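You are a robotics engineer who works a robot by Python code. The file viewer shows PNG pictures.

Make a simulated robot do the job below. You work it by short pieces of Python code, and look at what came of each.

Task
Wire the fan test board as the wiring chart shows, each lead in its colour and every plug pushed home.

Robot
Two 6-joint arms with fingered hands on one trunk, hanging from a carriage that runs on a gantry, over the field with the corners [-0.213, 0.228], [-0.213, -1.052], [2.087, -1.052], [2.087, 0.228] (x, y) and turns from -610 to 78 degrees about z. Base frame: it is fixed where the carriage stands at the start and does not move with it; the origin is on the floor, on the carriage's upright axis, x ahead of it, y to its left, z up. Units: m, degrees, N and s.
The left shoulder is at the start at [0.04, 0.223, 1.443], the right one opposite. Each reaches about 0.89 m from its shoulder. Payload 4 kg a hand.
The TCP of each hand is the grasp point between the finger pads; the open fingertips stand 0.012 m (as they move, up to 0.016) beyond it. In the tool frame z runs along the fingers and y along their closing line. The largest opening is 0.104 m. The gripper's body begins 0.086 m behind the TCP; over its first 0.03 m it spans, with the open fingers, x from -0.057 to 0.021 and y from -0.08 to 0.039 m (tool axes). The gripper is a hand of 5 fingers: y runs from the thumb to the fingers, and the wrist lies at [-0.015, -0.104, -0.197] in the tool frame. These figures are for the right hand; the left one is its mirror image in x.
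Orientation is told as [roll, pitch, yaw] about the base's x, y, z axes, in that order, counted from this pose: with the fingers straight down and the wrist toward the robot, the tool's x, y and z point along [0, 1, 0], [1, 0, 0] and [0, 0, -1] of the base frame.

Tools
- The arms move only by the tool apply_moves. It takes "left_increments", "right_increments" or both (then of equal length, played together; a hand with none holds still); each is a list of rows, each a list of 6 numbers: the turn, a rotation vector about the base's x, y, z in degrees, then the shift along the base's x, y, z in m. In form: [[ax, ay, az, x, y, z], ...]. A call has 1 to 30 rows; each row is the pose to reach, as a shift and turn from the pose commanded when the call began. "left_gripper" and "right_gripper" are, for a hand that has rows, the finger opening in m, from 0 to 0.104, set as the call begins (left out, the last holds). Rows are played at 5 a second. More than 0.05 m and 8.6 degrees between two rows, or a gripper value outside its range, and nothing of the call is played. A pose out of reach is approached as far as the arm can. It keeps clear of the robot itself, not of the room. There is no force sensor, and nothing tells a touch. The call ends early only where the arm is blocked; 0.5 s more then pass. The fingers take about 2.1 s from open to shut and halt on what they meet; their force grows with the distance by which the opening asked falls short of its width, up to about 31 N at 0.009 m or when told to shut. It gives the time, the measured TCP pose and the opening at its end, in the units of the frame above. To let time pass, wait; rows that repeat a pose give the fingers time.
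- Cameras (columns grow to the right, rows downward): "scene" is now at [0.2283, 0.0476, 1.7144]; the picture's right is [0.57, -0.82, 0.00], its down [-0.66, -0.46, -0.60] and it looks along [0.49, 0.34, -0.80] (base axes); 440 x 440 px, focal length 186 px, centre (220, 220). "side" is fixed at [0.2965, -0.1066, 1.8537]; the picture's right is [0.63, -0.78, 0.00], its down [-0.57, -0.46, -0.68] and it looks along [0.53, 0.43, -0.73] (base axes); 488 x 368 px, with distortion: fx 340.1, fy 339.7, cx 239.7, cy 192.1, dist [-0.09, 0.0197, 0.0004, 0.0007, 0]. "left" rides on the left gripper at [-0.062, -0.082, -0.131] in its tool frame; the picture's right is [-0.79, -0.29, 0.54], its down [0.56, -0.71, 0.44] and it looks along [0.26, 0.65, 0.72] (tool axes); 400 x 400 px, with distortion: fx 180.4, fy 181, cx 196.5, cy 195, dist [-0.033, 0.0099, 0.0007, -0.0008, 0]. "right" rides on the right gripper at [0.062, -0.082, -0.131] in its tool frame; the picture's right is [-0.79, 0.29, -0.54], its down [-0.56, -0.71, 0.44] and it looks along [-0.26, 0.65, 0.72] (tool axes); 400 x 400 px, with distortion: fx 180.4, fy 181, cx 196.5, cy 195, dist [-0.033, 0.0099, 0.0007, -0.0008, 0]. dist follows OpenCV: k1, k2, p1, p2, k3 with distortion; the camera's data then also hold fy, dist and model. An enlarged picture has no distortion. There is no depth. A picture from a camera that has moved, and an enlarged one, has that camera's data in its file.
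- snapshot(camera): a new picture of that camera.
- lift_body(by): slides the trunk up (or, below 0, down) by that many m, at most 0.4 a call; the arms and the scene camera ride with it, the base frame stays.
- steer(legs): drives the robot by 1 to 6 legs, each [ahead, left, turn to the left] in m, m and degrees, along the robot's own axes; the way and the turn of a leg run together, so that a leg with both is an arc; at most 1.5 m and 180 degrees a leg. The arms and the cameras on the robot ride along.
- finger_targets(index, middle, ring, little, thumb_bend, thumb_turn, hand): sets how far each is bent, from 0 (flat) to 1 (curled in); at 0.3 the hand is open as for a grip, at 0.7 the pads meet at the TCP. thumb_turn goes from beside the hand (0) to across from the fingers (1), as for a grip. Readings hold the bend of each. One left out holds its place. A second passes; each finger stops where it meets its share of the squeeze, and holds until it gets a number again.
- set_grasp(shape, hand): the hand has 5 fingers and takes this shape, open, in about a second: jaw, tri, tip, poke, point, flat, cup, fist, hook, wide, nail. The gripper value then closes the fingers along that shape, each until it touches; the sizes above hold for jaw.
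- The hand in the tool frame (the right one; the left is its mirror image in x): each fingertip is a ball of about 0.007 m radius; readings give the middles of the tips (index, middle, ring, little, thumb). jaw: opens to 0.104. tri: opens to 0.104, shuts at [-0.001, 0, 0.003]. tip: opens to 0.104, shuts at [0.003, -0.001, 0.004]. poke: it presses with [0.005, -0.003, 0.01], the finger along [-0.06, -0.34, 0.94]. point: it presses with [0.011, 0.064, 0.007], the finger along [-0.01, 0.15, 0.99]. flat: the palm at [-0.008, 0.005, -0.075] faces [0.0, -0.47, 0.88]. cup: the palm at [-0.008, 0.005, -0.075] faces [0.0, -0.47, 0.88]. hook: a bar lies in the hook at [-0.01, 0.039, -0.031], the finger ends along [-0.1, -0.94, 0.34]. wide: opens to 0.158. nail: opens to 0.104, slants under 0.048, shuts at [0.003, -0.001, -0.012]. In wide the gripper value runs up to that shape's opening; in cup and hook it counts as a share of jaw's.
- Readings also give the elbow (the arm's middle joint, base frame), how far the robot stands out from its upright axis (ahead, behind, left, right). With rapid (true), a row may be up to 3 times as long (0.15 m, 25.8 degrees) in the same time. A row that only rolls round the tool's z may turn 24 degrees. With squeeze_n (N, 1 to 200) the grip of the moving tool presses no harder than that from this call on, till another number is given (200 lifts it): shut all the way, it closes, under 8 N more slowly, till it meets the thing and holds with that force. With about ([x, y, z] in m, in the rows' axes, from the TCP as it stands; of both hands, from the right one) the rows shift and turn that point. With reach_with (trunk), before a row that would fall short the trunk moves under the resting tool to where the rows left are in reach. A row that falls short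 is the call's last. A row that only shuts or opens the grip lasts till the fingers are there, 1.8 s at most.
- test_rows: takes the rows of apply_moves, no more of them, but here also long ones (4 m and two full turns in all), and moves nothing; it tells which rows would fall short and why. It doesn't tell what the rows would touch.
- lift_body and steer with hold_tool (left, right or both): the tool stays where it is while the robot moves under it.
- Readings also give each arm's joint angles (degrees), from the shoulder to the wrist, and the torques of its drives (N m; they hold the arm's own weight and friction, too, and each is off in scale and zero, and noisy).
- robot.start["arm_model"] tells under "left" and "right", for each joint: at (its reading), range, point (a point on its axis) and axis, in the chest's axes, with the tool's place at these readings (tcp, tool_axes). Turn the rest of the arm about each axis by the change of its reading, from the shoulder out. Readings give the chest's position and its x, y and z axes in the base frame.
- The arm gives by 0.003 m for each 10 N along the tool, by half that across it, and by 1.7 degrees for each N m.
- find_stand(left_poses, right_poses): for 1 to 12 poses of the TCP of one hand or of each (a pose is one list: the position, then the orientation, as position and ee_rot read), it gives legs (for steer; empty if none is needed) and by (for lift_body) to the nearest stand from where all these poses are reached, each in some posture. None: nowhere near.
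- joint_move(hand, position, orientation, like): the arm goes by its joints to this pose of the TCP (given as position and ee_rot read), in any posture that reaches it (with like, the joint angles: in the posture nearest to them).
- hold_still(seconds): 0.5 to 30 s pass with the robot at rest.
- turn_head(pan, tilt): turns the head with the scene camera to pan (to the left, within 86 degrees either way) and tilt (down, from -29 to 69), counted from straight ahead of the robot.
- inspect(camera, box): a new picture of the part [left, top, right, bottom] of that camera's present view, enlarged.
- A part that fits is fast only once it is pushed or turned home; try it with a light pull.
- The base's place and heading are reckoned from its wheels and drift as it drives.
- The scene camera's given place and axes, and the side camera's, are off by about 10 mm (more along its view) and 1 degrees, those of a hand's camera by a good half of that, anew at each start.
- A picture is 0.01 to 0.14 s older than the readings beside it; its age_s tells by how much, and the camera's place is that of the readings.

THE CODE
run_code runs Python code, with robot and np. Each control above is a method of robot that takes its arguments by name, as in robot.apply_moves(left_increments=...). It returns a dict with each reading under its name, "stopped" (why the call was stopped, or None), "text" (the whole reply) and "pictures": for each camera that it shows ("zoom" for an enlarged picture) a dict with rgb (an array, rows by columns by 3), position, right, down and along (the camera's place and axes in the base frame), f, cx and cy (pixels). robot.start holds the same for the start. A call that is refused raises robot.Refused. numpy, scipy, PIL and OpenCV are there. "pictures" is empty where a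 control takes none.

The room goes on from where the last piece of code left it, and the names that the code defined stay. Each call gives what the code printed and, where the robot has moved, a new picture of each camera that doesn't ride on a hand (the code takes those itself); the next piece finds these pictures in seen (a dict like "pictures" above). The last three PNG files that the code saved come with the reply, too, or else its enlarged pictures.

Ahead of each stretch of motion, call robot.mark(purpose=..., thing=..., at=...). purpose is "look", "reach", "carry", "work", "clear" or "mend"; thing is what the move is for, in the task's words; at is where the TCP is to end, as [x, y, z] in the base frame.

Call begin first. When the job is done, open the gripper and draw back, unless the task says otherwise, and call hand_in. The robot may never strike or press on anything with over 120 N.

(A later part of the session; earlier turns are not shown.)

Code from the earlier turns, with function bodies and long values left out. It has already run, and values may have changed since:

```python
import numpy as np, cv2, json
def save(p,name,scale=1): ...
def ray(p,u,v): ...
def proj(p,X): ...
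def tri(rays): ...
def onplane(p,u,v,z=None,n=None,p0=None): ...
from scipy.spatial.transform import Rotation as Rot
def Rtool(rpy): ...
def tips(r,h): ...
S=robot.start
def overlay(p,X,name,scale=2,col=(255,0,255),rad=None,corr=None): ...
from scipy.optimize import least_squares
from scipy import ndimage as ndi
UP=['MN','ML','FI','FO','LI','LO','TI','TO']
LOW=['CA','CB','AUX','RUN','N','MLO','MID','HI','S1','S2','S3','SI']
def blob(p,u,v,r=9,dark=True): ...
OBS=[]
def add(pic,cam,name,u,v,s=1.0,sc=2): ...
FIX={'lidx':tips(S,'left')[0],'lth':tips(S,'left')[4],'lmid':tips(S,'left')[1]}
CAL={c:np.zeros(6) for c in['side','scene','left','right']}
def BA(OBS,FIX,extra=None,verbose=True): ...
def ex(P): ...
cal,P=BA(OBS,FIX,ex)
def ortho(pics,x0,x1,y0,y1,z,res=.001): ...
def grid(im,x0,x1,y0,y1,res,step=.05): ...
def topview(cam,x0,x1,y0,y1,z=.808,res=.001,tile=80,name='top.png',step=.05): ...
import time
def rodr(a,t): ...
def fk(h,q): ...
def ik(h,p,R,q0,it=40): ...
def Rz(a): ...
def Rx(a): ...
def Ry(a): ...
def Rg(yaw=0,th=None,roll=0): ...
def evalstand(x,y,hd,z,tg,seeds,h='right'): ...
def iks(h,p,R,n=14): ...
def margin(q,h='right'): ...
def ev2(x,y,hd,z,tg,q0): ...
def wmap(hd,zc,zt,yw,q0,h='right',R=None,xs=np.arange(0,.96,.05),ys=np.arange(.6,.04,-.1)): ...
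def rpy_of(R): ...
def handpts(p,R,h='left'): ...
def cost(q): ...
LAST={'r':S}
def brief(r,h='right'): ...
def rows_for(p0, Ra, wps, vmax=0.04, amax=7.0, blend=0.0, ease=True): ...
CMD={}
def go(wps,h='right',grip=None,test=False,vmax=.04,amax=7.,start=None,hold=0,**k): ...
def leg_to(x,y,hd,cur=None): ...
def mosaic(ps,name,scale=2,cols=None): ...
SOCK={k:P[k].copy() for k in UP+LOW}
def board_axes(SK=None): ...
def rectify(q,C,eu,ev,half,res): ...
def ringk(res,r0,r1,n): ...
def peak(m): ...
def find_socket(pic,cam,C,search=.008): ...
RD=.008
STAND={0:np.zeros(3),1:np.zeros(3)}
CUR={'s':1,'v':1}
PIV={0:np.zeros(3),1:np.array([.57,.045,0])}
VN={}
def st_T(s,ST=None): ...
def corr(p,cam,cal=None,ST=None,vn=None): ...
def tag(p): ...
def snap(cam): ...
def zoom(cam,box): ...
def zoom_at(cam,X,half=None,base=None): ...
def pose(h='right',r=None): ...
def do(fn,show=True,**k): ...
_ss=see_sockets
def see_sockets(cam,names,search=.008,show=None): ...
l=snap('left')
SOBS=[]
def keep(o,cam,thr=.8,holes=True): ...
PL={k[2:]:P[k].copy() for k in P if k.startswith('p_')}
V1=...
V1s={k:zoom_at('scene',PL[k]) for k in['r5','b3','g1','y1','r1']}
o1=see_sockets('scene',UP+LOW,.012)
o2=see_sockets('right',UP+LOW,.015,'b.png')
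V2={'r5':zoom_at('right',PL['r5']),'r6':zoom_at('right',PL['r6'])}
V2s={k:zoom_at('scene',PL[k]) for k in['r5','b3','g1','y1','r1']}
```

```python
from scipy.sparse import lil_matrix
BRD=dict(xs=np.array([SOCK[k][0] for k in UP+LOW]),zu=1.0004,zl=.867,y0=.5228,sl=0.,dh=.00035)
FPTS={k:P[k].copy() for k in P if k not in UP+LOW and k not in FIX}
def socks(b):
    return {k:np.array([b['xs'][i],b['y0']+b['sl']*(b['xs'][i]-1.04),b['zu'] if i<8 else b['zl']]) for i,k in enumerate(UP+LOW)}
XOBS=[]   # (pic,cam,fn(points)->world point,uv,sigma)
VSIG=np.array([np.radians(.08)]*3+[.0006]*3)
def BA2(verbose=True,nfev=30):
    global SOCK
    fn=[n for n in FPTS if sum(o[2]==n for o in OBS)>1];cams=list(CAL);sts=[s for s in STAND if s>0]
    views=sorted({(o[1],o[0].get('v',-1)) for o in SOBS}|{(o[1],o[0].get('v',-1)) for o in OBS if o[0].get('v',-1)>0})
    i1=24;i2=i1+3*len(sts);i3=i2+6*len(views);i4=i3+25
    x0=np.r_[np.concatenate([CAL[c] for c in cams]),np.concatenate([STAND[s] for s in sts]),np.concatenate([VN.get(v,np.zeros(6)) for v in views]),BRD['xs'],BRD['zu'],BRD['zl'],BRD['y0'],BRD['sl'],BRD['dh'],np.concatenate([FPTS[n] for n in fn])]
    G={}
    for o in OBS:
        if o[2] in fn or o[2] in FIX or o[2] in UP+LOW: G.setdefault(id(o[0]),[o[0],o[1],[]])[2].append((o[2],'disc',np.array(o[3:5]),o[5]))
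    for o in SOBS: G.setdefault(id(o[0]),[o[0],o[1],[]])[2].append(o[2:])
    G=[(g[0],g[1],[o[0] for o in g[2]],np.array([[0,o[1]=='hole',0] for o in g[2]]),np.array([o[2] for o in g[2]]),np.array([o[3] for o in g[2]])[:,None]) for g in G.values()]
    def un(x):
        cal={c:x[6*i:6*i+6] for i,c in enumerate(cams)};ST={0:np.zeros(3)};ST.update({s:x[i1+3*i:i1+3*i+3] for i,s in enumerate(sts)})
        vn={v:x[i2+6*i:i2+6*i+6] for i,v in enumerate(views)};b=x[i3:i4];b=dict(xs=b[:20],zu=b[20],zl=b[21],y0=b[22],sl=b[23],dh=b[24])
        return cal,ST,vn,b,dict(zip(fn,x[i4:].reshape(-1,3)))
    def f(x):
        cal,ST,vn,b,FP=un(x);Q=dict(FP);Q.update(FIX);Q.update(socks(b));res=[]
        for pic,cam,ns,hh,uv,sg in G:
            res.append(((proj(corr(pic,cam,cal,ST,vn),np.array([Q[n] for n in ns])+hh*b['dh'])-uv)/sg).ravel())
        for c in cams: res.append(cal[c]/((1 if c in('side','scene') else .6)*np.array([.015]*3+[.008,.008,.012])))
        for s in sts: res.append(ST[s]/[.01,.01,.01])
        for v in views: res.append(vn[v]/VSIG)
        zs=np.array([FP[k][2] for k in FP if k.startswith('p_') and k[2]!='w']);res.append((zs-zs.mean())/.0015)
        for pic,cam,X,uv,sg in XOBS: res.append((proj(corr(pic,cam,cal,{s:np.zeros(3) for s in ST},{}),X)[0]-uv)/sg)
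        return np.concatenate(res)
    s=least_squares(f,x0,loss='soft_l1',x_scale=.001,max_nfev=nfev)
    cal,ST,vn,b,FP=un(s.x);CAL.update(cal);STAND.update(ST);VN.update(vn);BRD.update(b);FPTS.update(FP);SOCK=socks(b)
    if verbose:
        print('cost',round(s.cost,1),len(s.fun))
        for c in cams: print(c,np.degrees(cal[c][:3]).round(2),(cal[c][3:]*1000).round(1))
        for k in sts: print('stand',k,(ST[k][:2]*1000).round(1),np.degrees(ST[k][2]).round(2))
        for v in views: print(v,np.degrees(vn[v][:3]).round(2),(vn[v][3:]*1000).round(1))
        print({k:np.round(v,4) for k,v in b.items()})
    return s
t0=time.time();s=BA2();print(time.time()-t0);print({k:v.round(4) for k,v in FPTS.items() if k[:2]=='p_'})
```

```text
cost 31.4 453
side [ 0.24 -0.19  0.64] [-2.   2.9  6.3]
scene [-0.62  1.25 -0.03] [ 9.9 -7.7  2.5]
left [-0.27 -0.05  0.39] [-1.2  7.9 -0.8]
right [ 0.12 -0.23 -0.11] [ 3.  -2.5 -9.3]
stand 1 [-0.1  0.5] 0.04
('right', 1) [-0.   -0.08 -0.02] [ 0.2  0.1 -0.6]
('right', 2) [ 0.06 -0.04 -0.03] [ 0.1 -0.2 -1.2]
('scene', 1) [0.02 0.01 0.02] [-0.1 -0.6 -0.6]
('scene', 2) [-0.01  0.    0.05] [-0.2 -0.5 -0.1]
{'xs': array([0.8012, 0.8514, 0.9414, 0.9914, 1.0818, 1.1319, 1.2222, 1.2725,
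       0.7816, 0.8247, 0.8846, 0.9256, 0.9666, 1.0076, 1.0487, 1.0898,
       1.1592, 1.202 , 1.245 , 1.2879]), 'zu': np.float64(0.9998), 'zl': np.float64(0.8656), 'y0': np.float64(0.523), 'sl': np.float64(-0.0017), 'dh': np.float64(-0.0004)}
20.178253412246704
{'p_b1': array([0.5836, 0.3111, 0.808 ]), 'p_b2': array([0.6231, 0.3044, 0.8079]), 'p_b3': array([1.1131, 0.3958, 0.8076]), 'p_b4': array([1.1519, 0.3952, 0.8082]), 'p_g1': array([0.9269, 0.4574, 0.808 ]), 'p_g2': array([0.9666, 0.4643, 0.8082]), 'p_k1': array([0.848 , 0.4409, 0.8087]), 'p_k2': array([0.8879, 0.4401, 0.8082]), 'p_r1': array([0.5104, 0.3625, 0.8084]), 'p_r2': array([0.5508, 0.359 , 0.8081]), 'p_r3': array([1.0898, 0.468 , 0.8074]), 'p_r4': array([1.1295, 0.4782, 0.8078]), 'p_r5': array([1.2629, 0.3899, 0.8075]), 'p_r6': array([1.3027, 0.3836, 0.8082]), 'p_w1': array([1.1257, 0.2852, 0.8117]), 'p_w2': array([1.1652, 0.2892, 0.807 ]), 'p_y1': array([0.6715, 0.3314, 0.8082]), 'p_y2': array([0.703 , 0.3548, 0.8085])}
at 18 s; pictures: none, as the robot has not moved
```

```python
DIM=dict(L=.027,W=.013,H=.013,rho=.0015,pin=.016,pr=.002)
FEAT={'r':[1,-.5,-.5],'b':[-.6,-.4,1],'g':[-.6,1,-.4],'y':[.5,.5,-1],'w':[.33,.33,.33],'k':[-.33,-.33,-.33]}
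def plugR(yaw,pitch=0,roll=0): return Rz(yaw)@Rx(pitch)@Ry(roll)   # plug axes: x across, y toward the pin, z up
ANG=np.linspace(0,2*np.pi,32,endpoint=False)
def hull_of(q,Cs,r):
    d=Cs-q['position'];d/=np.linalg.norm(d,axis=1)[:,None];a=np.cross(d,q['down']);a/=np.linalg.norm(a,axis=1)[:,None];b=np.cross(d,a)
    r=np.broadcast_to(r,len(Cs))[:,None,None]
    X=(Cs[:,None]+r*(np.cos(ANG)[None,:,None]*a[:,None]+np.sin(ANG)[None,:,None]*b[:,None])).reshape(-1,3);uv=proj(q,X)
    return uv[cv2.convexHull((uv*64).astype('float32'),returnPoints=False).ravel()]
SG=np.array([[i,j,k] for i in(-1,1) for j in(-1,1) for k in(-1,1)])
def body_hull(q,C,R,D): return hull_of(q,C+(SG*(np.array([D['W'],D['L'],D['H']])/2-D['rho']))@R.T,D['rho'])
def pin_hull(q,C,R,D): return hull_of(q,C+np.array([[0,D['L']/2,0],[0,D['L']/2+D['pin']-D['pr'],0]])@R.T,D['pr'])
def boot_hull(q,C,R,D): return hull_of(q,C+np.array([[0,-D['L']/2+.001,0],[0,-D['L']/2-.012,0]])@R.T,np.array([.0052,.004]))
def sdist(H,pts):
    e=np.roll(H,-1,0)-H;l=np.linalg.norm(e,axis=1);k=l>1e-6;n=np.stack([e[k,1],-e[k,0]],1)/l[k,None];H=H[k]
    if ((H-H.mean(0))*n).sum(1).mean()<0:n=-n
    return (pts@n.T-(H*n).sum(1)).max(1)
def samples(H,step):
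    Hc=np.vstack([H,H[:1]]);s=np.r_[0,np.cumsum(np.linalg.norm(np.diff(Hc,axis=0),axis=1))];t=np.arange(0,s[-1],step)
    f=lambda t:np.stack([np.interp(t%s[-1],s,Hc[:,0]),np.interp(t%s[-1],s,Hc[:,1])],1)
    p=f(t);e=f(t+.7)-f(t-.7);n=np.stack([e[:,1],-e[:,0]],1);n/=np.linalg.norm(n,axis=1)[:,None]
    if ((p-H.mean(0))*n).sum(1).mean()<0:n=-n
    return p,n
def edges(F,p,n,rng,signed=True,thr=2.):
    t=np.arange(-rng-1,rng+1.01,.25);X=p[:,None]+t[None,:,None]*n[:,None]-.5
    pr=np.stack([ndi.map_coordinates(c,[X[...,1],X[...,0]],order=1,mode='nearest') for c in(F if F.ndim==3 else [F])])
    g=-ndi.gaussian_filter1d(pr,3,axis=2,order=1)*4;g=g[0] if signed else np.sqrt((g**2).mean(0))
    g[:,:4]=0;g[:,-4:]=0;i=(g*np.exp(-.5*(t/(1.5*rng))**2)).argmax(1);s=g[np.arange(len(p)),i];ok=(s>thr)&(i>4)&(i<len(t)-5)
    h,w=F.shape[-2:];ok&=(p[:,0]>2)&(p[:,1]>2)&(p[:,0]<w-2)&(p[:,1]<h-2)
    return (p+t[i][:,None]*n)[ok]
def fit_plug(views,col,x0,sig,D=None,fitdims=False,rngs=(.004,.002,.001,.0006),pin=False,excl=None,name=None,base=None,xp=None):
    # x: centre (3), yaw, pitch, roll (deg) ; base: optional (origin,axes) in which x is given
    D=dict(D or DIM);x=np.array(x0,float);xp=np.array(x0 if xp is None else xp,float);sig=np.array(sig,float);dk=['L','W','H','rho']+(['pin'] if pin else [])
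    bo,bR=base or (np.zeros(3),np.eye(3))
    Q=[corr(p,c) for p,c in views];IM=[np.asarray(p['rgb']).astype(float) for p,c in views]
    cr=lambda x:(bo+bR@x[:3],bR@plugR(*x[3:6]))
    for it,rg_ in enumerate(rngs):
        C,R=cr(x);E=[]
        for q,im in zip(Q,IM):
            sc=q['f']/((C-q['position'])@q['along']);Hb=body_hull(q,C,R,D);Hp=pin_hull(q,C,R,D);p,n=samples(Hb,max(1.5,.0008*sc))
            k=(sdist(boot_hull(q,C,R,D),p)>0)
            ex_=excl(q) if excl else []
            for Hx in ex_: k&=sdist(Hx,p)>0
            eb=edges(im@np.array(FEAT[col]),p[k],n[k],max(2,rg_*sc));ep=np.zeros((0,2))
            if pin and rg_<=.0011:
                p,n=samples(Hp,max(1.5,.0006*sc));k=sdist(Hb,p)>2
                for Hx in ex_: k&=sdist(Hx,p)>0
                ep=edges(im.transpose(2,0,1),p[k],n[k],max(2,rg_*sc),False,1.5)
            E.append((eb,ep,sc))
        def f(z):
            DD=dict(D)
            if fitdims: DD.update(zip(dk,z[6:]))
            C,R=cr(z);res=[]
            for q,(eb,ep,sc) in zip(Q,E):
                s_=max(.5,rg_*sc/5)
                if len(eb):res.append(sdist(body_hull(q,C,R,DD),eb)/s_)
                if len(ep):res.append(sdist(pin_hull(q,C,R,DD),ep)/s_/1.5)
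            r=np.concatenate(res) if res else np.zeros(0);r=np.sign(r)*np.sqrt(2*np.log1p(r*r/2))*.6
            return np.r_[r,(z[:6]-xp)/sig,((z[6:]-[DIM[k] for k in dk])/.002 if fitdims else [])]
        z0=np.r_[x,[D[k] for k in dk]] if fitdims else x;xs_=np.r_[[.001]*3,[3]*3,[.001]*(len(z0)-6)]
        s=least_squares(lambda u:f(z0+u*xs_),np.zeros(len(z0)),diff_step=None,jac='3-point',max_nfev=25);z=z0+s.x*xs_;x=z[:6]
        if fitdims: D.update(zip(dk,z[6:]))
    C,R=cr(x);vis=[];rr=[]
    for q,im,(eb,ep,sc) in zip(Q,IM,E):
        c=proj(q,C+R[:,1]*.005)[0];hw=int(.032*sc);k=500/(2*hw);M=np.array([[k,0,250-k*(c[0]-.5)-.5],[0,k,250-k*(c[1]-.5)-.5]]);v=cv2.warpAffine(im.astype('uint8'),M,(500,500),flags=cv2.INTER_CUBIC)
        tf=lambda P_:np.round(((P_-c)*k+249.5)*16).astype('int32')
        for H in(body_hull(q,C,R,D),pin_hull(q,C,R,D)): cv2.polylines(v,[tf(H)],True,(0,255,255),1,cv2.LINE_AA,4)
        for Hx in(excl(q) if excl else []): cv2.polylines(v,[tf(Hx)],True,(255,160,0),1,cv2.LINE_AA,4)
        for e in np.vstack([eb,ep]): cv2.circle(v,tuple(int(a) for a in tf(e)),14,(255,0,255),-1,cv2.LINE_AA,4)
        vis.append(v);rr.append((len(eb),len(ep),round(float(np.median(np.abs(sdist(body_hull(q,C,R,D),eb)))/sc*1000),3) if len(eb) else None))
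    if name: mosaic(vis,name,1,min(3,len(vis)))
    cov=np.linalg.inv(s.jac.T@s.jac)*np.outer(xs_,xs_)
    return dict(x=x,C=C,R=R,D=D,vis=vis,rr=rr,sd=np.sqrt(np.diag(cov)),tip=C+R[:,1]*(D['L']/2+D['pin']))
vis=[]
for k,yw,vs in[('r5',-6,[(V2['r5'],'right'),(V1['r5'],'right'),(V1s['r5'],'scene')]),('r6',-8,[(V2['r6'],'right'),(V1['r5'],'right'),(V1s['r5'],'scene')]),('r4',0,[(V1['r4'],'right'),(V1s['b3'],'scene'),(V2s['b3'],'scene')])]:
    F=fit_plug(vs,'r',np.r_[FPTS['p_'+k],yw,0,0],[.01,.01,.005,10,1,1],fitdims=True,pin=True);print(k,F['x'].round(4),{a:round(b*1000,2) for a,b in F['D'].items()},F['rr']);vis+=F['vis']
mosaic(vis,'a.png',.9,3)
```

```text
r5 [ 1.2642  0.3899  0.8056 -6.9273  0.2207 -1.0551] {'L': np.float64(26.59), 'W': np.float64(9.39), 'H': np.float64(11.97), 'rho': np.float64(0.0), 'pin': np.float64(16.0), 'pr': 2.0} [(84, 32, 0.043), (86, 28, 0.078), (50, 16, 0.24)]
r6 [ 1.3018  0.3844  0.8088 -6.8723  0.0754  0.037 ] {'L': np.float64(27.37), 'W': np.float64(11.75), 'H': np.float64(11.9), 'rho': np.float64(2.03), 'pin': np.float64(16.56), 'pr': 2.0} [(87, 30, 0.015), (87, 38, 0.012), (49, 15, 0.027)]
r4 [1.13   0.478  0.8071 2.1359 0.1454 0.1892] {'L': np.float64(26.89), 'W': np.float64(10.87), 'H': np.float64(12.16), 'rho': np.float64(1.21), 'pin': np.float64(14.35), 'pr': 2.0} [(94, 43, 0.042), (50, 14, 0.018), (55, 18, 0.024)]
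at 18 s; pictures: a.png
```

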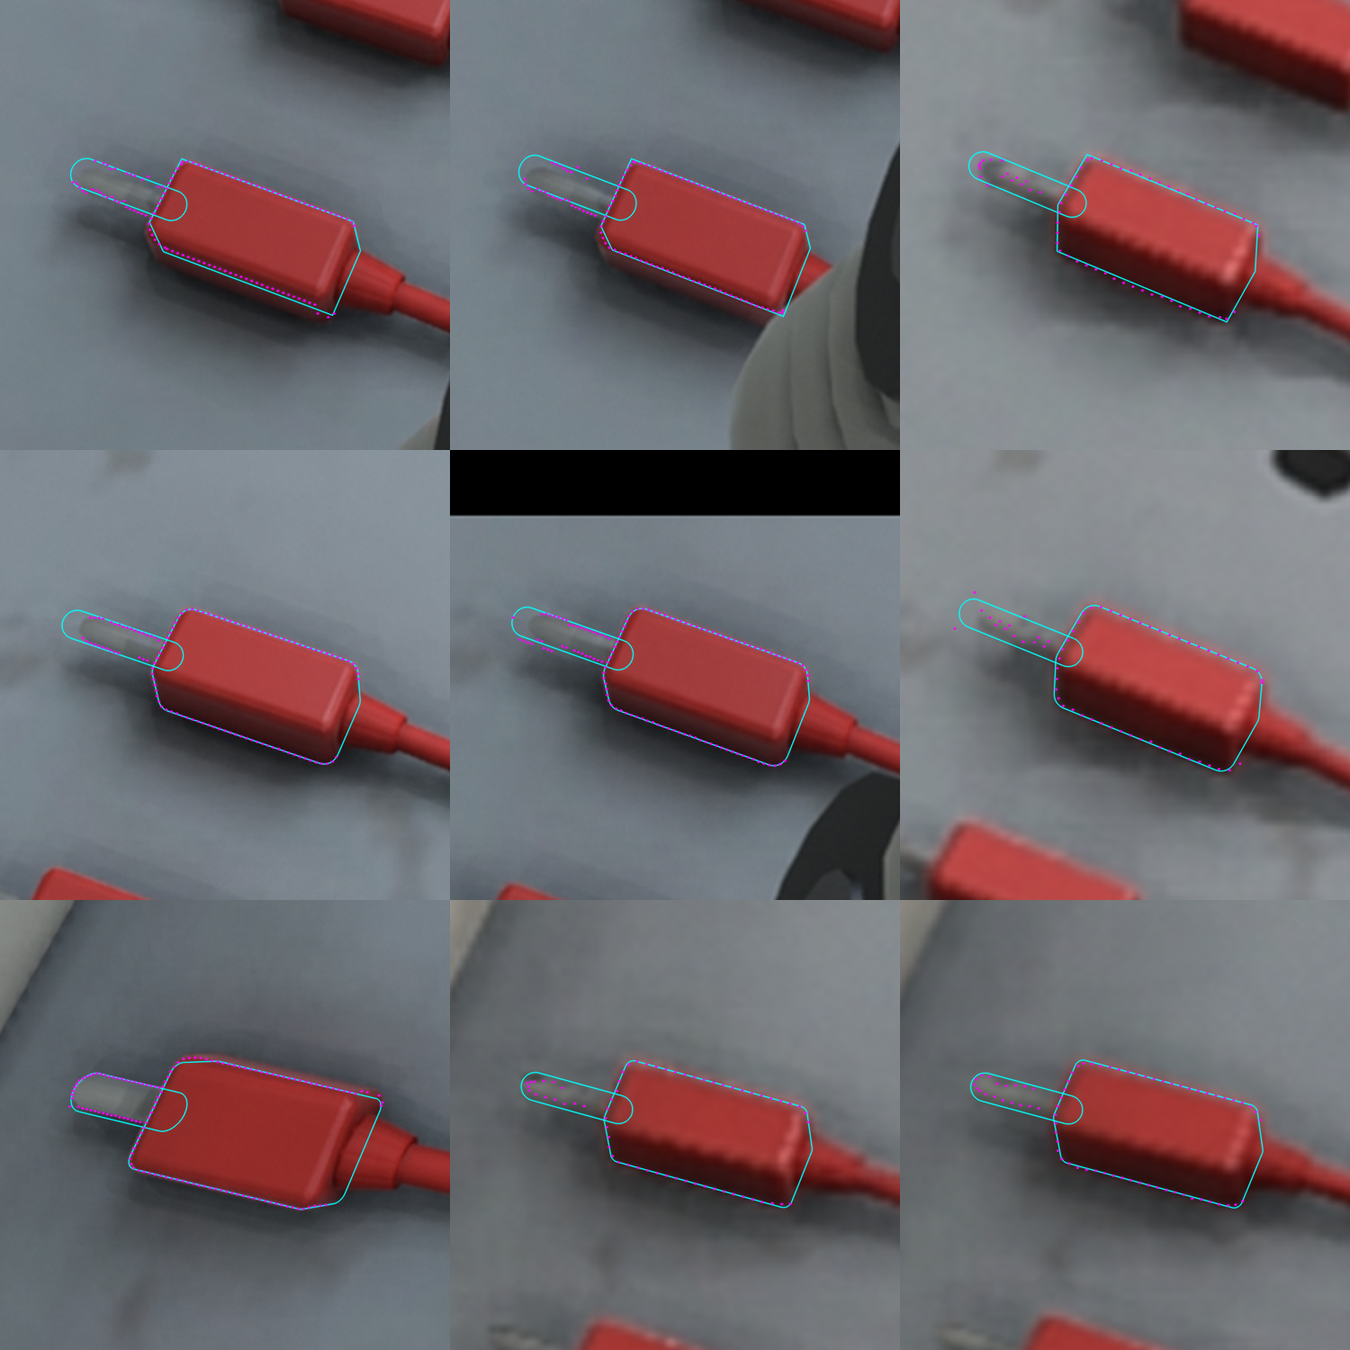

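```python
DIM.update(L=.027,W=.012,H=.012,rho=.0018,pin=.014)
def tipsw(h='right',r=None):
    r=r or LAST['r'];p,R=pose(h,r);return p+np.array(r[h+'_fingertips'])@R.T
def ov(pic,cam,X,rad=.007,cal=True,scale=2):
    q=corr(pic,cam) if cal else corr(pic,cam,{cam:np.zeros(6)},vn={});im=cv2.resize(np.asarray(pic['rgb']).astype('uint8'),None,fx=scale,fy=scale,interpolation=cv2.INTER_CUBIC)
    for x in X:
        H=hull_of(q,np.array([x]),rad);cv2.polylines(im,[np.round((H*scale-.5)*16).astype('int32')],True,(255,0,255),1,cv2.LINE_AA,4)
    return im
T=tipsw();zi=zoom_at('right',T[0]);zt=zoom_at('right',T[4]);zs=zoom_at('scene',T[4]+[.04,0,0])
mosaic([ov(zi,'right',T[[0]],scale=1),ov(zt,'right',T[[4]],scale=1),ov(zs,'scene',T[[0,4]],scale=1),ov(zi,'right',T[[0]],cal=False,scale=1),ov(zt,'right',T[[4]],cal=False,scale=1)],'a.png',1.1,3)
print(LAST['r']['right_fingertips'])
```

```text
[[0.0109, 0.0576, 0.0031], [-0.0101, -0.003, -0.0471], [-0.0259, -0.0071, -0.0547], [-0.0419, -0.0093, -0.0615], [0.0003, -0.0601, 0.0022]]
at 18 s; pictures: a.png
```

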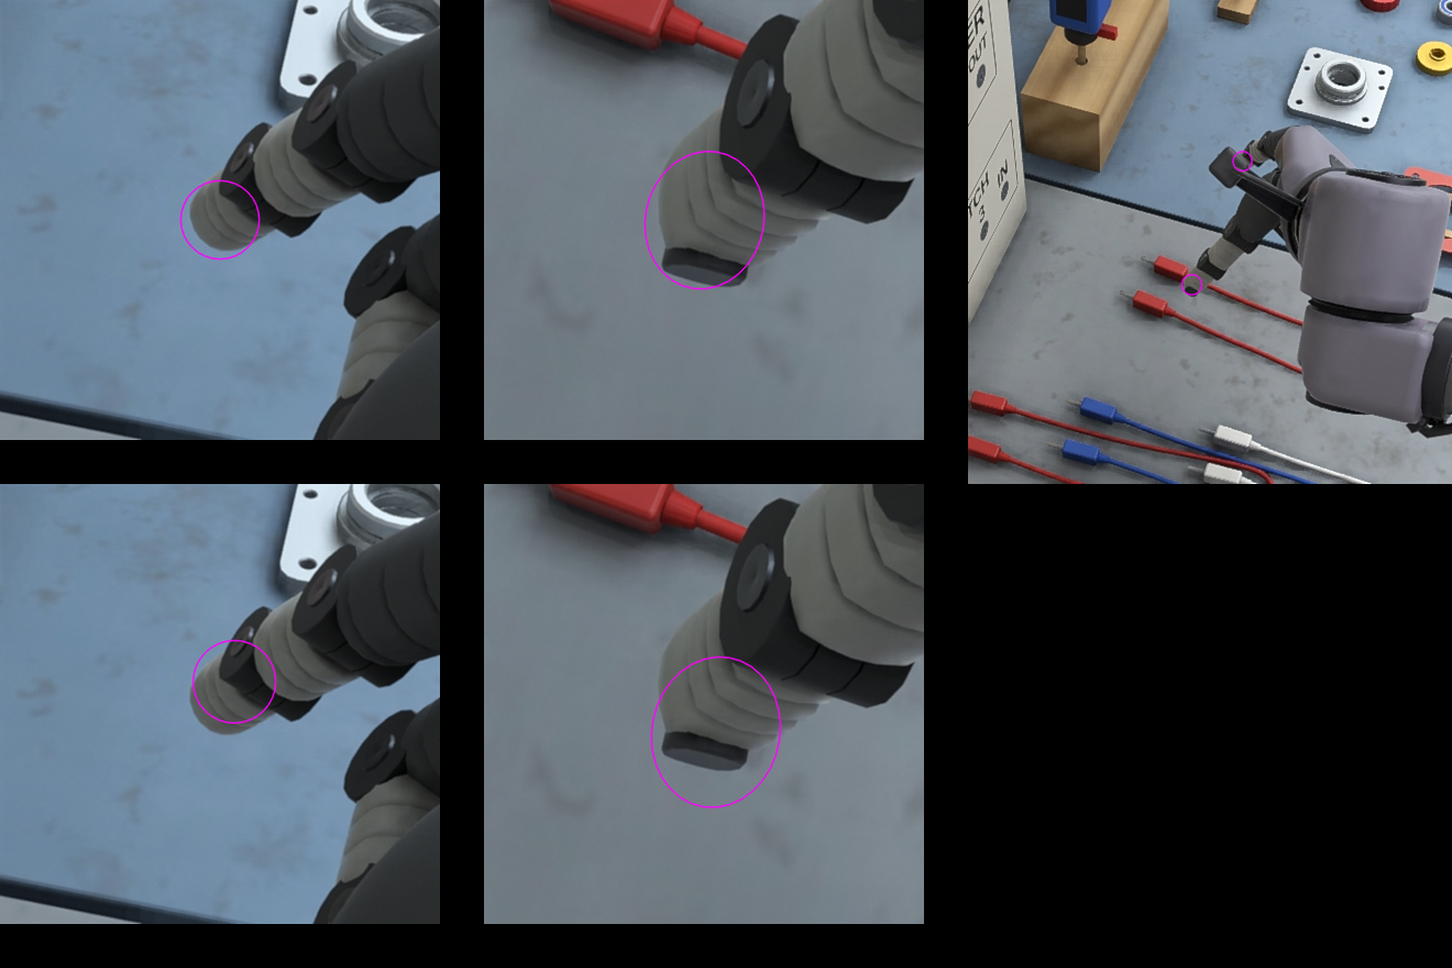

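```python
robot.mark(purpose='reach',thing='red lead',at=[1.263,.385,.81])
r=do('finger_targets',hand='right',index=.59,thumb_bend=.59,thumb_turn=.92);print(r['right_bend'],r['right_fingertips'],r['right_shape'])
T=tipsw();zi=zoom_at('right',(T[0]+T[4])/2,half=50);zs=zoom_at('scene',T[4]+[.04,0,0])
mosaic([ov(zi,'right',T[[0,4]]),ov(zs,'scene',T)],'a.png',.8)
```

```text
t 19.2 stop None [1.2627, 0.3333, 0.929] [31.9, -0.1, -5.7] w 0.0299 q [-20.0, 50.0, 0.0, 97.0, 1.0, -54.0, 122.0] base [0.5717, 0.0447, 77.4] 1.3616
[0.59, 0.93, 0.95, 0.96, 0.59, 0.93] [[0.0069, 0.0218, 0.0043], [-0.0101, -0.003, -0.0471], [-0.0259, -0.0071, -0.0547], [-0.0419, -0.0093, -0.0615], [0.0103, -0.0228, 0.0033]] fingers
at 19 s; pictures: scene, side, a.png
```

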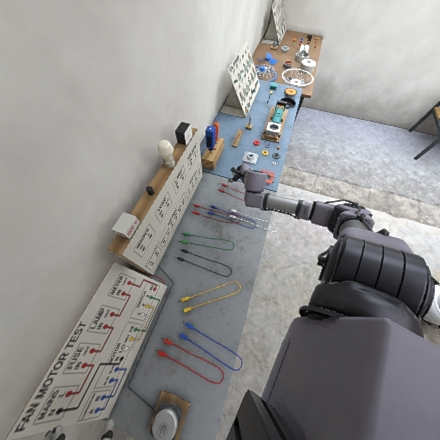

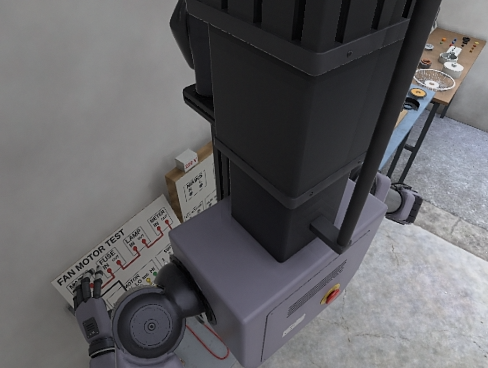

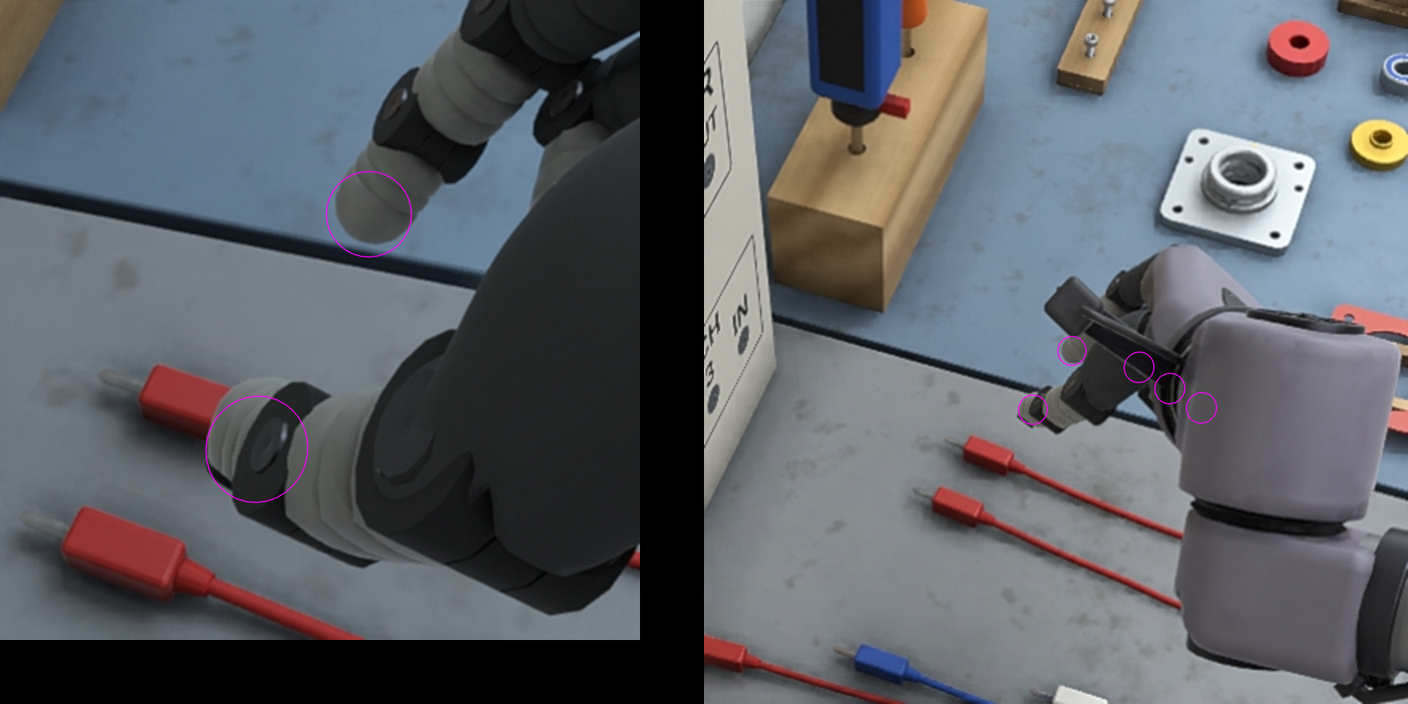

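```python
TH=30;PIN0=np.array([.0063,-.0005,.004]);ZP=.8075
FEATC=dict(FEAT)
def featimg(im,col,coarse):
    F=im@np.array(FEAT[col])
    if coarse and col in'rbgy': return 100*np.tanh(np.maximum(F,0)/(im.mean(2)+15)/.45)
    return F
import inspect as _i
def tcp_for(X,R): return np.array(X)-R@PIN0
def go(wps,h='right',grip=None,test=False,vmax=.04,amax=7.,hold=0,check=True,**k):
    p0,Ra=CMD.get(h) or pose(h);Rs,_=st_T(CUR['s'])
    rows=np.array(rows_for(p0,Ra,wps,vmax,amax));rows=np.c_[rows[:,:3]@Rs,rows[:,3:]@Rs].round(5).tolist();rows+=[rows[-1]]*hold
    assert len(rows)<=30,len(rows)
    if test or check:
        tx=robot.test_rows(**{h+'_increments':rows})['text']
        if test: return tx,len(rows)
        if 'fall short' in tx: raise RuntimeError(tx)
    kw={h+'_increments':rows};kw.update(k)
    if grip is not None: kw[h+'_gripper']=grip
    r=do('apply_moves',show=False,**kw);brief(r,h)
    CMD[h]=(np.array(wps[-1][0],float),wps[-1][1]) if not r['stopped'] else None
    if r['stopped']: print(r['text'])
    else: p,R=pose(h);print('  off mm',((p-CMD[h][0])*1000).round(1),'deg',np.degrees(Rot.from_matrix(R@CMD[h][1].T).as_rotvec()).round(2),'rows',len(rows))
    return r
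def fing(b,turn=None,bi=None):
    r=do('finger_targets',show=False,hand='right',index=b if bi is None else bi,thumb_bend=b,**({} if turn is None else {'thumb_turn':turn}));f=r['right_fingertips'];print('t',r['time'],'w',r['right_gripper_width'],r['right_bend'],f[0],f[4],r['right_position']);return r
fing(.615,.953)
C=np.array([1.2628,.390,ZP]);yw=-6.9;R=Rg(yw);G=C+Rz(yw)@[0,-.003,.0015]
print(go([(tcp_for(G-R[:,2]*.03,R),R)],test=True))
r=go([(tcp_for(G-R[:,2]*.03,R),R)],vmax=.03)
o2=see_sockets('right',UP+LOW,.008,'b.png');keep(o2,'right')
z=zoom_at('right',C);T=tipsw();save({'rgb':ov(z,'right',T[[0,4]])},'a.png');save(snap('right'),'r.png',2)
```

```text
t 20.0 w 0.0245 [0.61, 0.93, 0.95, 0.96, 0.6, 0.97] [0.0073, 0.0189, 0.0036] [0.0064, -0.0209, 0.0031] [1.2627, 0.3333, 0.929]
('every row is in reach\nright fingertips at the last pose, as now bent (base frame): [[1.28, 0.369, 0.836], [1.253, 0.332, 0.872], [1.247, 0.315, 0.871], [1.242, 0.298, 0.869], [1.24, 0.373, 0.837]]', 5)
t 21.5 stop None [1.2611, 0.3632, 0.8363] [30.2, 0.2, -6.8] w 0.0245 q [-4.0, 32.0, 0.0, 75.0, -10.0, -45.0, 110.0] base [0.5717, 0.0447, 77.4] 1.3616
  off mm [ 0.5 -0.6  1. ] deg [0.22 0.17 0.14] rows 5
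at 21 s; pictures: scene, side, b.png, a.png, r.png
```

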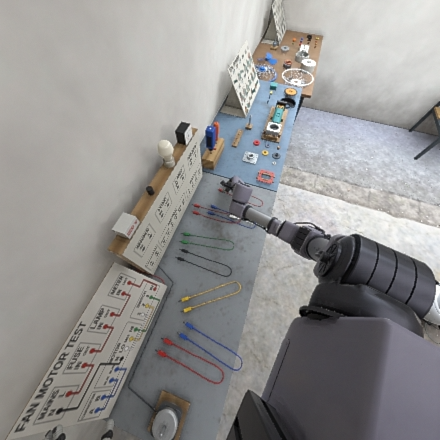

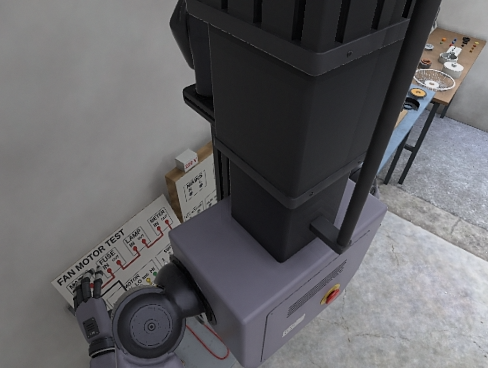

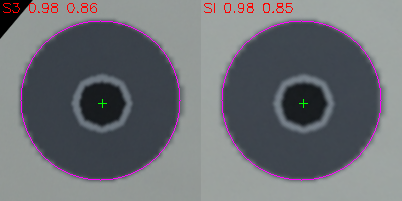

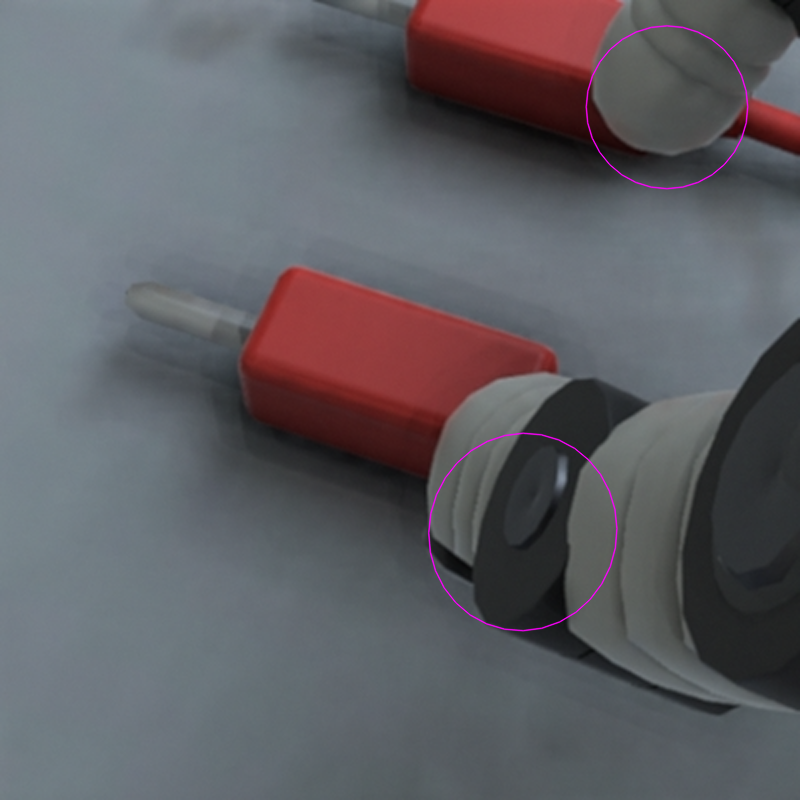

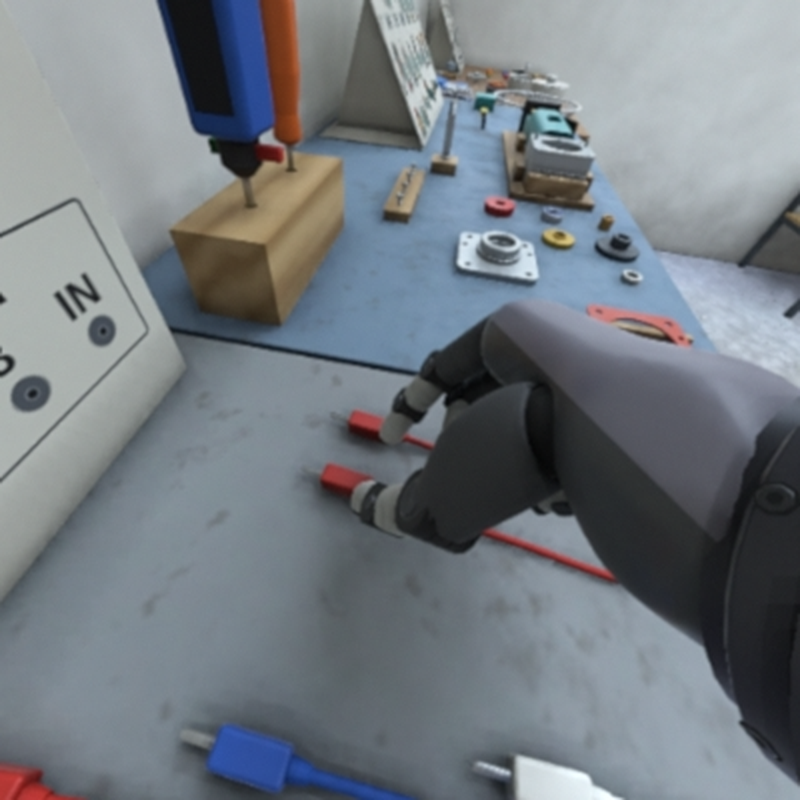

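```python
def tips_rep(r=None):
    r=r or LAST['r'];return tips(r,'right')
Tr=tips_rep()
XOBS+=[(z,'right',Tr[0],np.array([668,84])/2,5.),(z,'right',Tr[4],np.array([517,505])/2,12.)]
s=BA2()
T=tipsw()
def finger_excl(q):
    p,R=pose();T=tipsw();return [hull_of(q,np.array([T[4],T[4]+R@[0,-.02,-.02],T[4]+R@[0,-.03,-.05]]),np.array([.0098,.013,.018])),hull_of(q,np.array([T[0],T[0]+R@[0,.014,-.025]]),np.array([.008,.011]))]
src=open('/dev/null').read()
_edges=edges
def fit_plug2(views,col,x0,sig,**k):
    global edges
    def e2(F,p,n,rng,signed=True,thr=2.):
        if signed and col in'rbgy' and rng>5: F=60*np.tanh(np.maximum(F,0)/25)
        return _edges(F,p,n,rng,signed,thr)
    edges=e2
    try: return fit_plug(views,col,x0,sig,**k)
    finally: edges=_edges
cur=CUR['v']
exc=lambda q: finger_excl(q) if q.get('v')==CUR['v'] and q['f']>500 and np.linalg.norm(q['position']-pose()[0])<.3 else []
F=fit_plug2([(z,'right'),(V2['r5'],'right'),(V1['r5'],'right')],'r',np.r_[C,yw,0,0],[.01,.01,.005,10,1,1],pin=True,excl=exc,name='a.png');print(F['x'].round(4),F['rr'],F['sd'].round(4))
F1=fit_plug2([(z,'right')],'r',np.r_[C,yw,0,0],[.01,.01,.005,10,1,1],pin=True,excl=exc);print(F1['x'].round(4),F1['rr'],F1['sd'].round(4))
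F6=fit_plug2([(V2['r6'],'right'),(V1['r5'],'right'),(V1s['r5'],'scene')],'r',np.r_[1.302,.384,ZP,yw,0,0],[.01,.01,.005,10,1,1],pin=True);print(F6['x'].round(4),F6['rr'])
save({'rgb':ov(z,'right',T[[0,4]])},'b.png')
```

```text
cost 23.5 471
side [-0.03 -0.21  0.47] [-2.6 -2.5  8.5]
scene [-0.78  1.19 -0.14] [ 10.6 -10.1   4. ]
left [-0.3   0.03  0.31] [-1.4  7.7 -1.7]
right [ 0.31 -0.36 -0.09] [  3.4  -0.  -11.8]
stand 1 [-1.9  1.1] -0.0
('right', 1) [-0.01 -0.    0.01] [ 0.  -0.  -0.1]
('right', 2) [ 0.02 -0.01  0.04] [ 0.  -0.5 -0.3]
('right', 5) [-0.01  0.   -0.05] [-0.   1.2  0.3]
('scene', 1) [ 0.02 -0.   -0.01] [ 0.1 -0.2 -0.1]
('scene', 2) [-0.01 -0.01  0.02] [-0. -0.  0.]
{'xs': array([0.7998, 0.8498, 0.9394, 0.9893, 1.0791, 1.129 , 1.2187, 1.2687,
       0.7799, 0.8228, 0.8826, 0.9234, 0.9643, 1.0051, 1.046 , 1.0869,
       1.1557, 1.1985, 1.2414, 1.2843]), 'zu': np.float64(1.0002), 'zl': np.float64(0.8662), 'y0': np.float64(0.5226), 'sl': np.float64(-0.0008), 'dh': np.float64(-0.0004)}
[ 1.2597  0.3901  0.8065 -6.7617  0.4349 -1.9994] [(69, 43, 0.044), (87, 42, 0.058), (86, 43, 0.052)] [1.000e-04 1.000e-04 2.000e-04 1.698e-01 4.428e-01 3.212e-01]
[ 1.2611  0.3908  0.8038 -6.9534  0.2948 -0.2756] [(69, 42, 0.014)] [5.000e-04 3.000e-04 1.000e-03 3.788e-01 6.824e-01 8.701e-01]
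[ 1.2988  0.3848  0.8079 -7.0119  0.0458 -2.894 ] [(87, 41, 0.072), (87, 42, 0.033), (48, 14, 0.182)]
at 21 s; pictures: a.png, b.png
```

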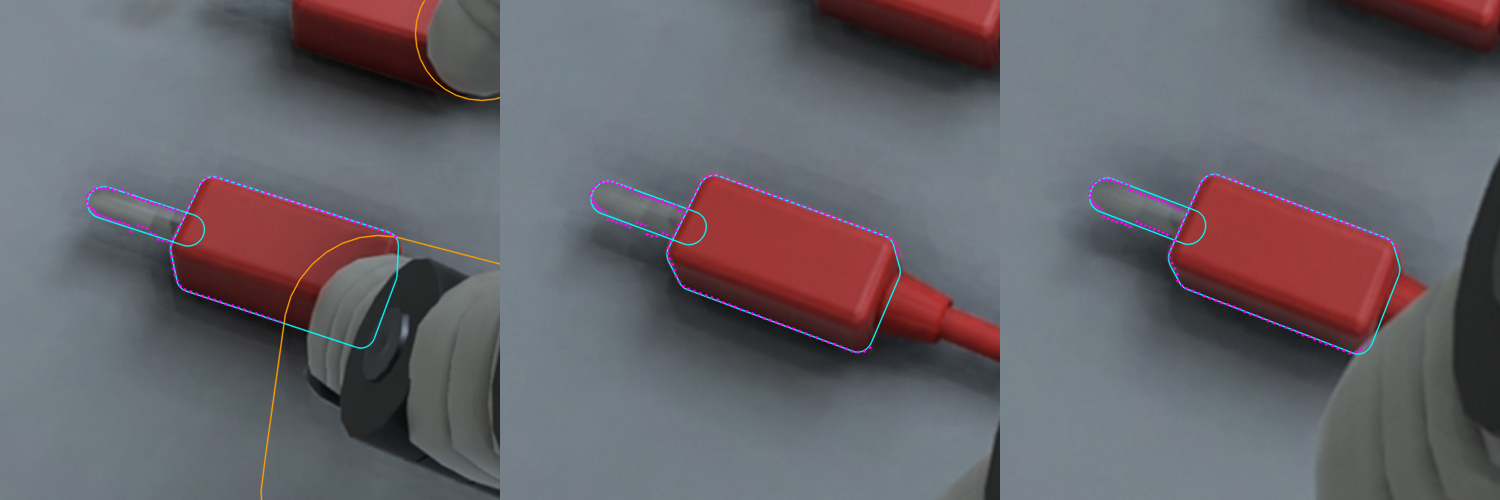

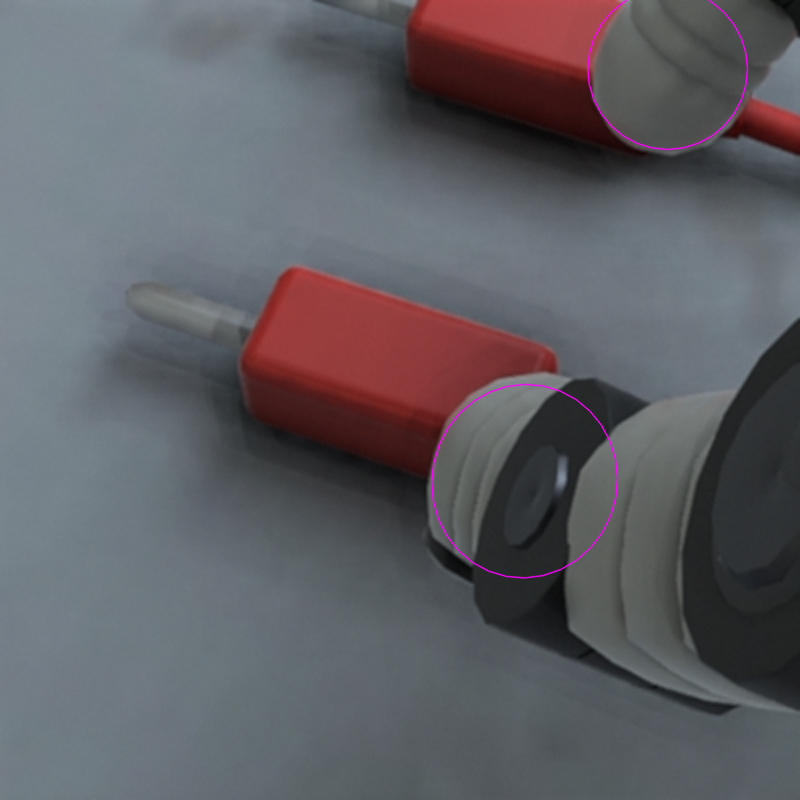

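```python
def pose_best():
    p,R=pose();vn=VN.get(('right',CUR['v']))
    if vn is None: return p,R
    pic=HP['pic'] if HP.get('v')==CUR['v'] else snap('right');HP.update(pic=pic,v=CUR['v'])
    a=corr(pic,'right',vn={});b=corr(pic,'right');A=np.array([a['right'],a['down'],a['along']]).T;B=np.array([b['right'],b['down'],b['along']]).T;D=B@A.T
    return b['position']+D@(p-a['position']),D@R
HP={}
def mv(wps,**k):
    CMD['right']=pose_best();return go(wps,**k)
print(pose()[0],pose_best()[0])
C=np.array([1.2597,.3901,.8065]);yw=-6.9;R=Rg(yw);G=C+Rz(yw)@[0,-.003,.0017]
r=mv([(tcp_for(G,R),R)],vmax=.015)
z=zoom_at('right',C);T=tipsw();print(T[[0,4]].round(4))
F1=fit_plug2([(z,'right')],'r',np.r_[C,yw,0,0],[.003,.003,.001,5,1,1],pin=True,excl=exc);print(F1['x'].round(4),F1['rr'])
mosaic([ov(z,'right',T[[0,4]]),F1['vis'][0]],'a.png',1)
```

```text
[1.25925767 0.36430799 0.8363    ] [1.25854955 0.36410604 0.83529552]
t 22.7 stop None [1.2603, 0.3799, 0.8086] [29.9, -0.1, -6.7] w 0.0243 q [2.0, 28.0, 0.0, 66.0, -14.0, -41.0, 109.0] base [0.5717, 0.0447, 77.4] 1.3617
  off mm [-0.5  1.3  0.1] deg [-0.11 -0.09  0.2 ] rows 4
[[1.2782 0.3869 0.8092]
 [1.2385 0.3905 0.8091]]
[ 1.2592  0.3898  0.8046 -7.3972 -0.2988 -1.0249] [(66, 41, 0.043)]
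at 23 s; pictures: scene, side, a.png
```

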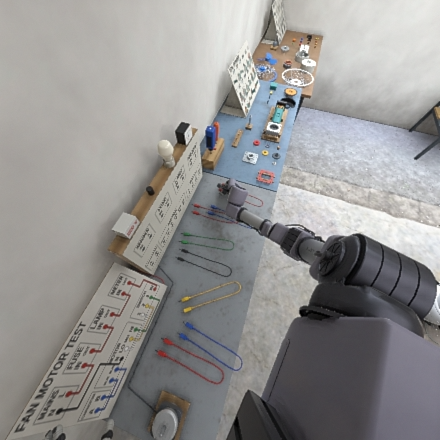

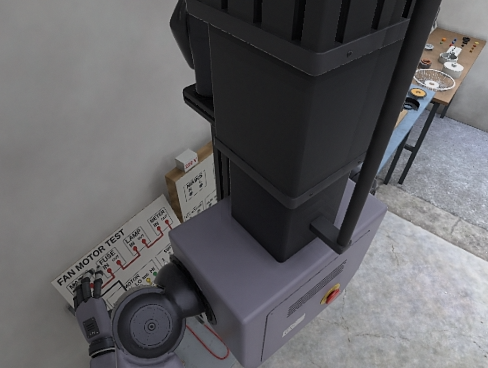

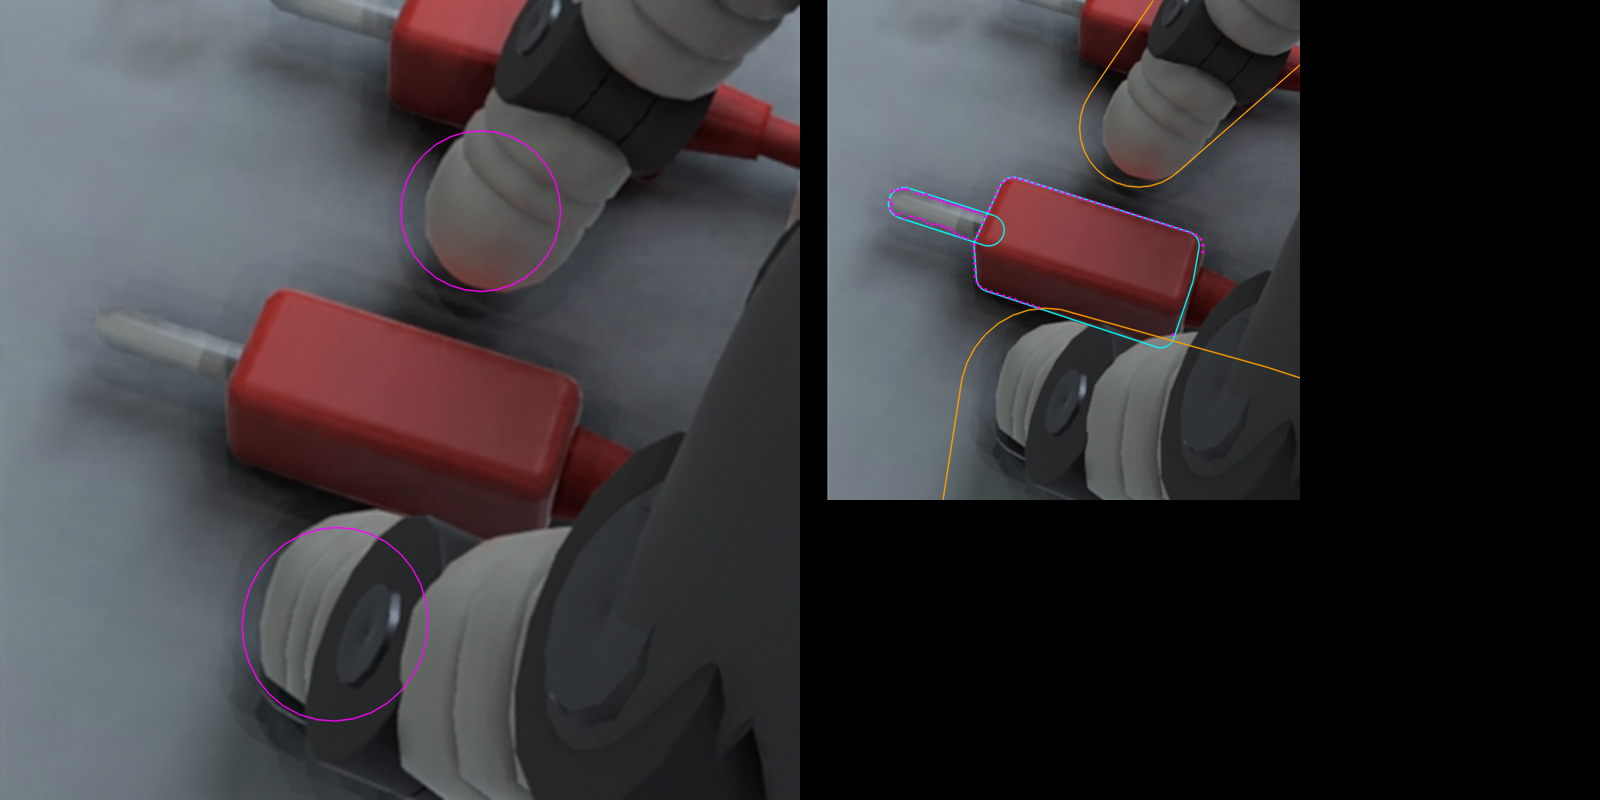

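```python
rr=robot.snapshot(camera='right');print(rr.keys());print(rr['text'])
def tcp_from_pic(p):
    B=np.array([p['right'],p['down'],p['along']]).T;U,_,Vt=np.linalg.svd(B);B=U@Vt
    R=B@MOUNT[1].T;return np.array(p['position'])-R@MOUNT[0],R
p0=np.array(S['right_position']);R_=Rtool(S['right_ee_rot']);pp=S['pictures']['right'];U,_,Vt=np.linalg.svd(np.array([pp['right'],pp['down'],pp['along']]).T)
MOUNT=(R_.T@(pp['position']-p0),R_.T@U@Vt);print(MOUNT)
for p in(rr['pictures']['right'],z,snap('right'),snap('right')):
    a,b=tcp_from_pic(p);print(a.round(4),rpy_of(b).round(2))
print(LAST['r']['right_position'],LAST['r']['right_ee_rot'])
```

```text
dict_keys(['stopped', 'text', 'taken', 'pictures'])
taken
(array([ 0.06248725, -0.0821785 , -0.13175677]), array([[-0.78831133, -0.55806681, -0.25908818],
       [ 0.2869453 , -0.70595324,  0.64752793],
       [-0.54426798,  0.43610947,  0.71664558]]))
[1.2615 0.3813 0.8091] [29.94  0.   -6.69]
[1.2615 0.3813 0.8091] [29.94  0.   -6.69]
[1.2615 0.3813 0.8091] [29.94  0.   -6.69]
[1.2615 0.3813 0.8091] [29.94  0.   -6.69]
[1.2603, 0.3799, 0.8086] [29.9, -0.1, -6.7]
at 23 s; pictures: none, as the robot has not moved
```

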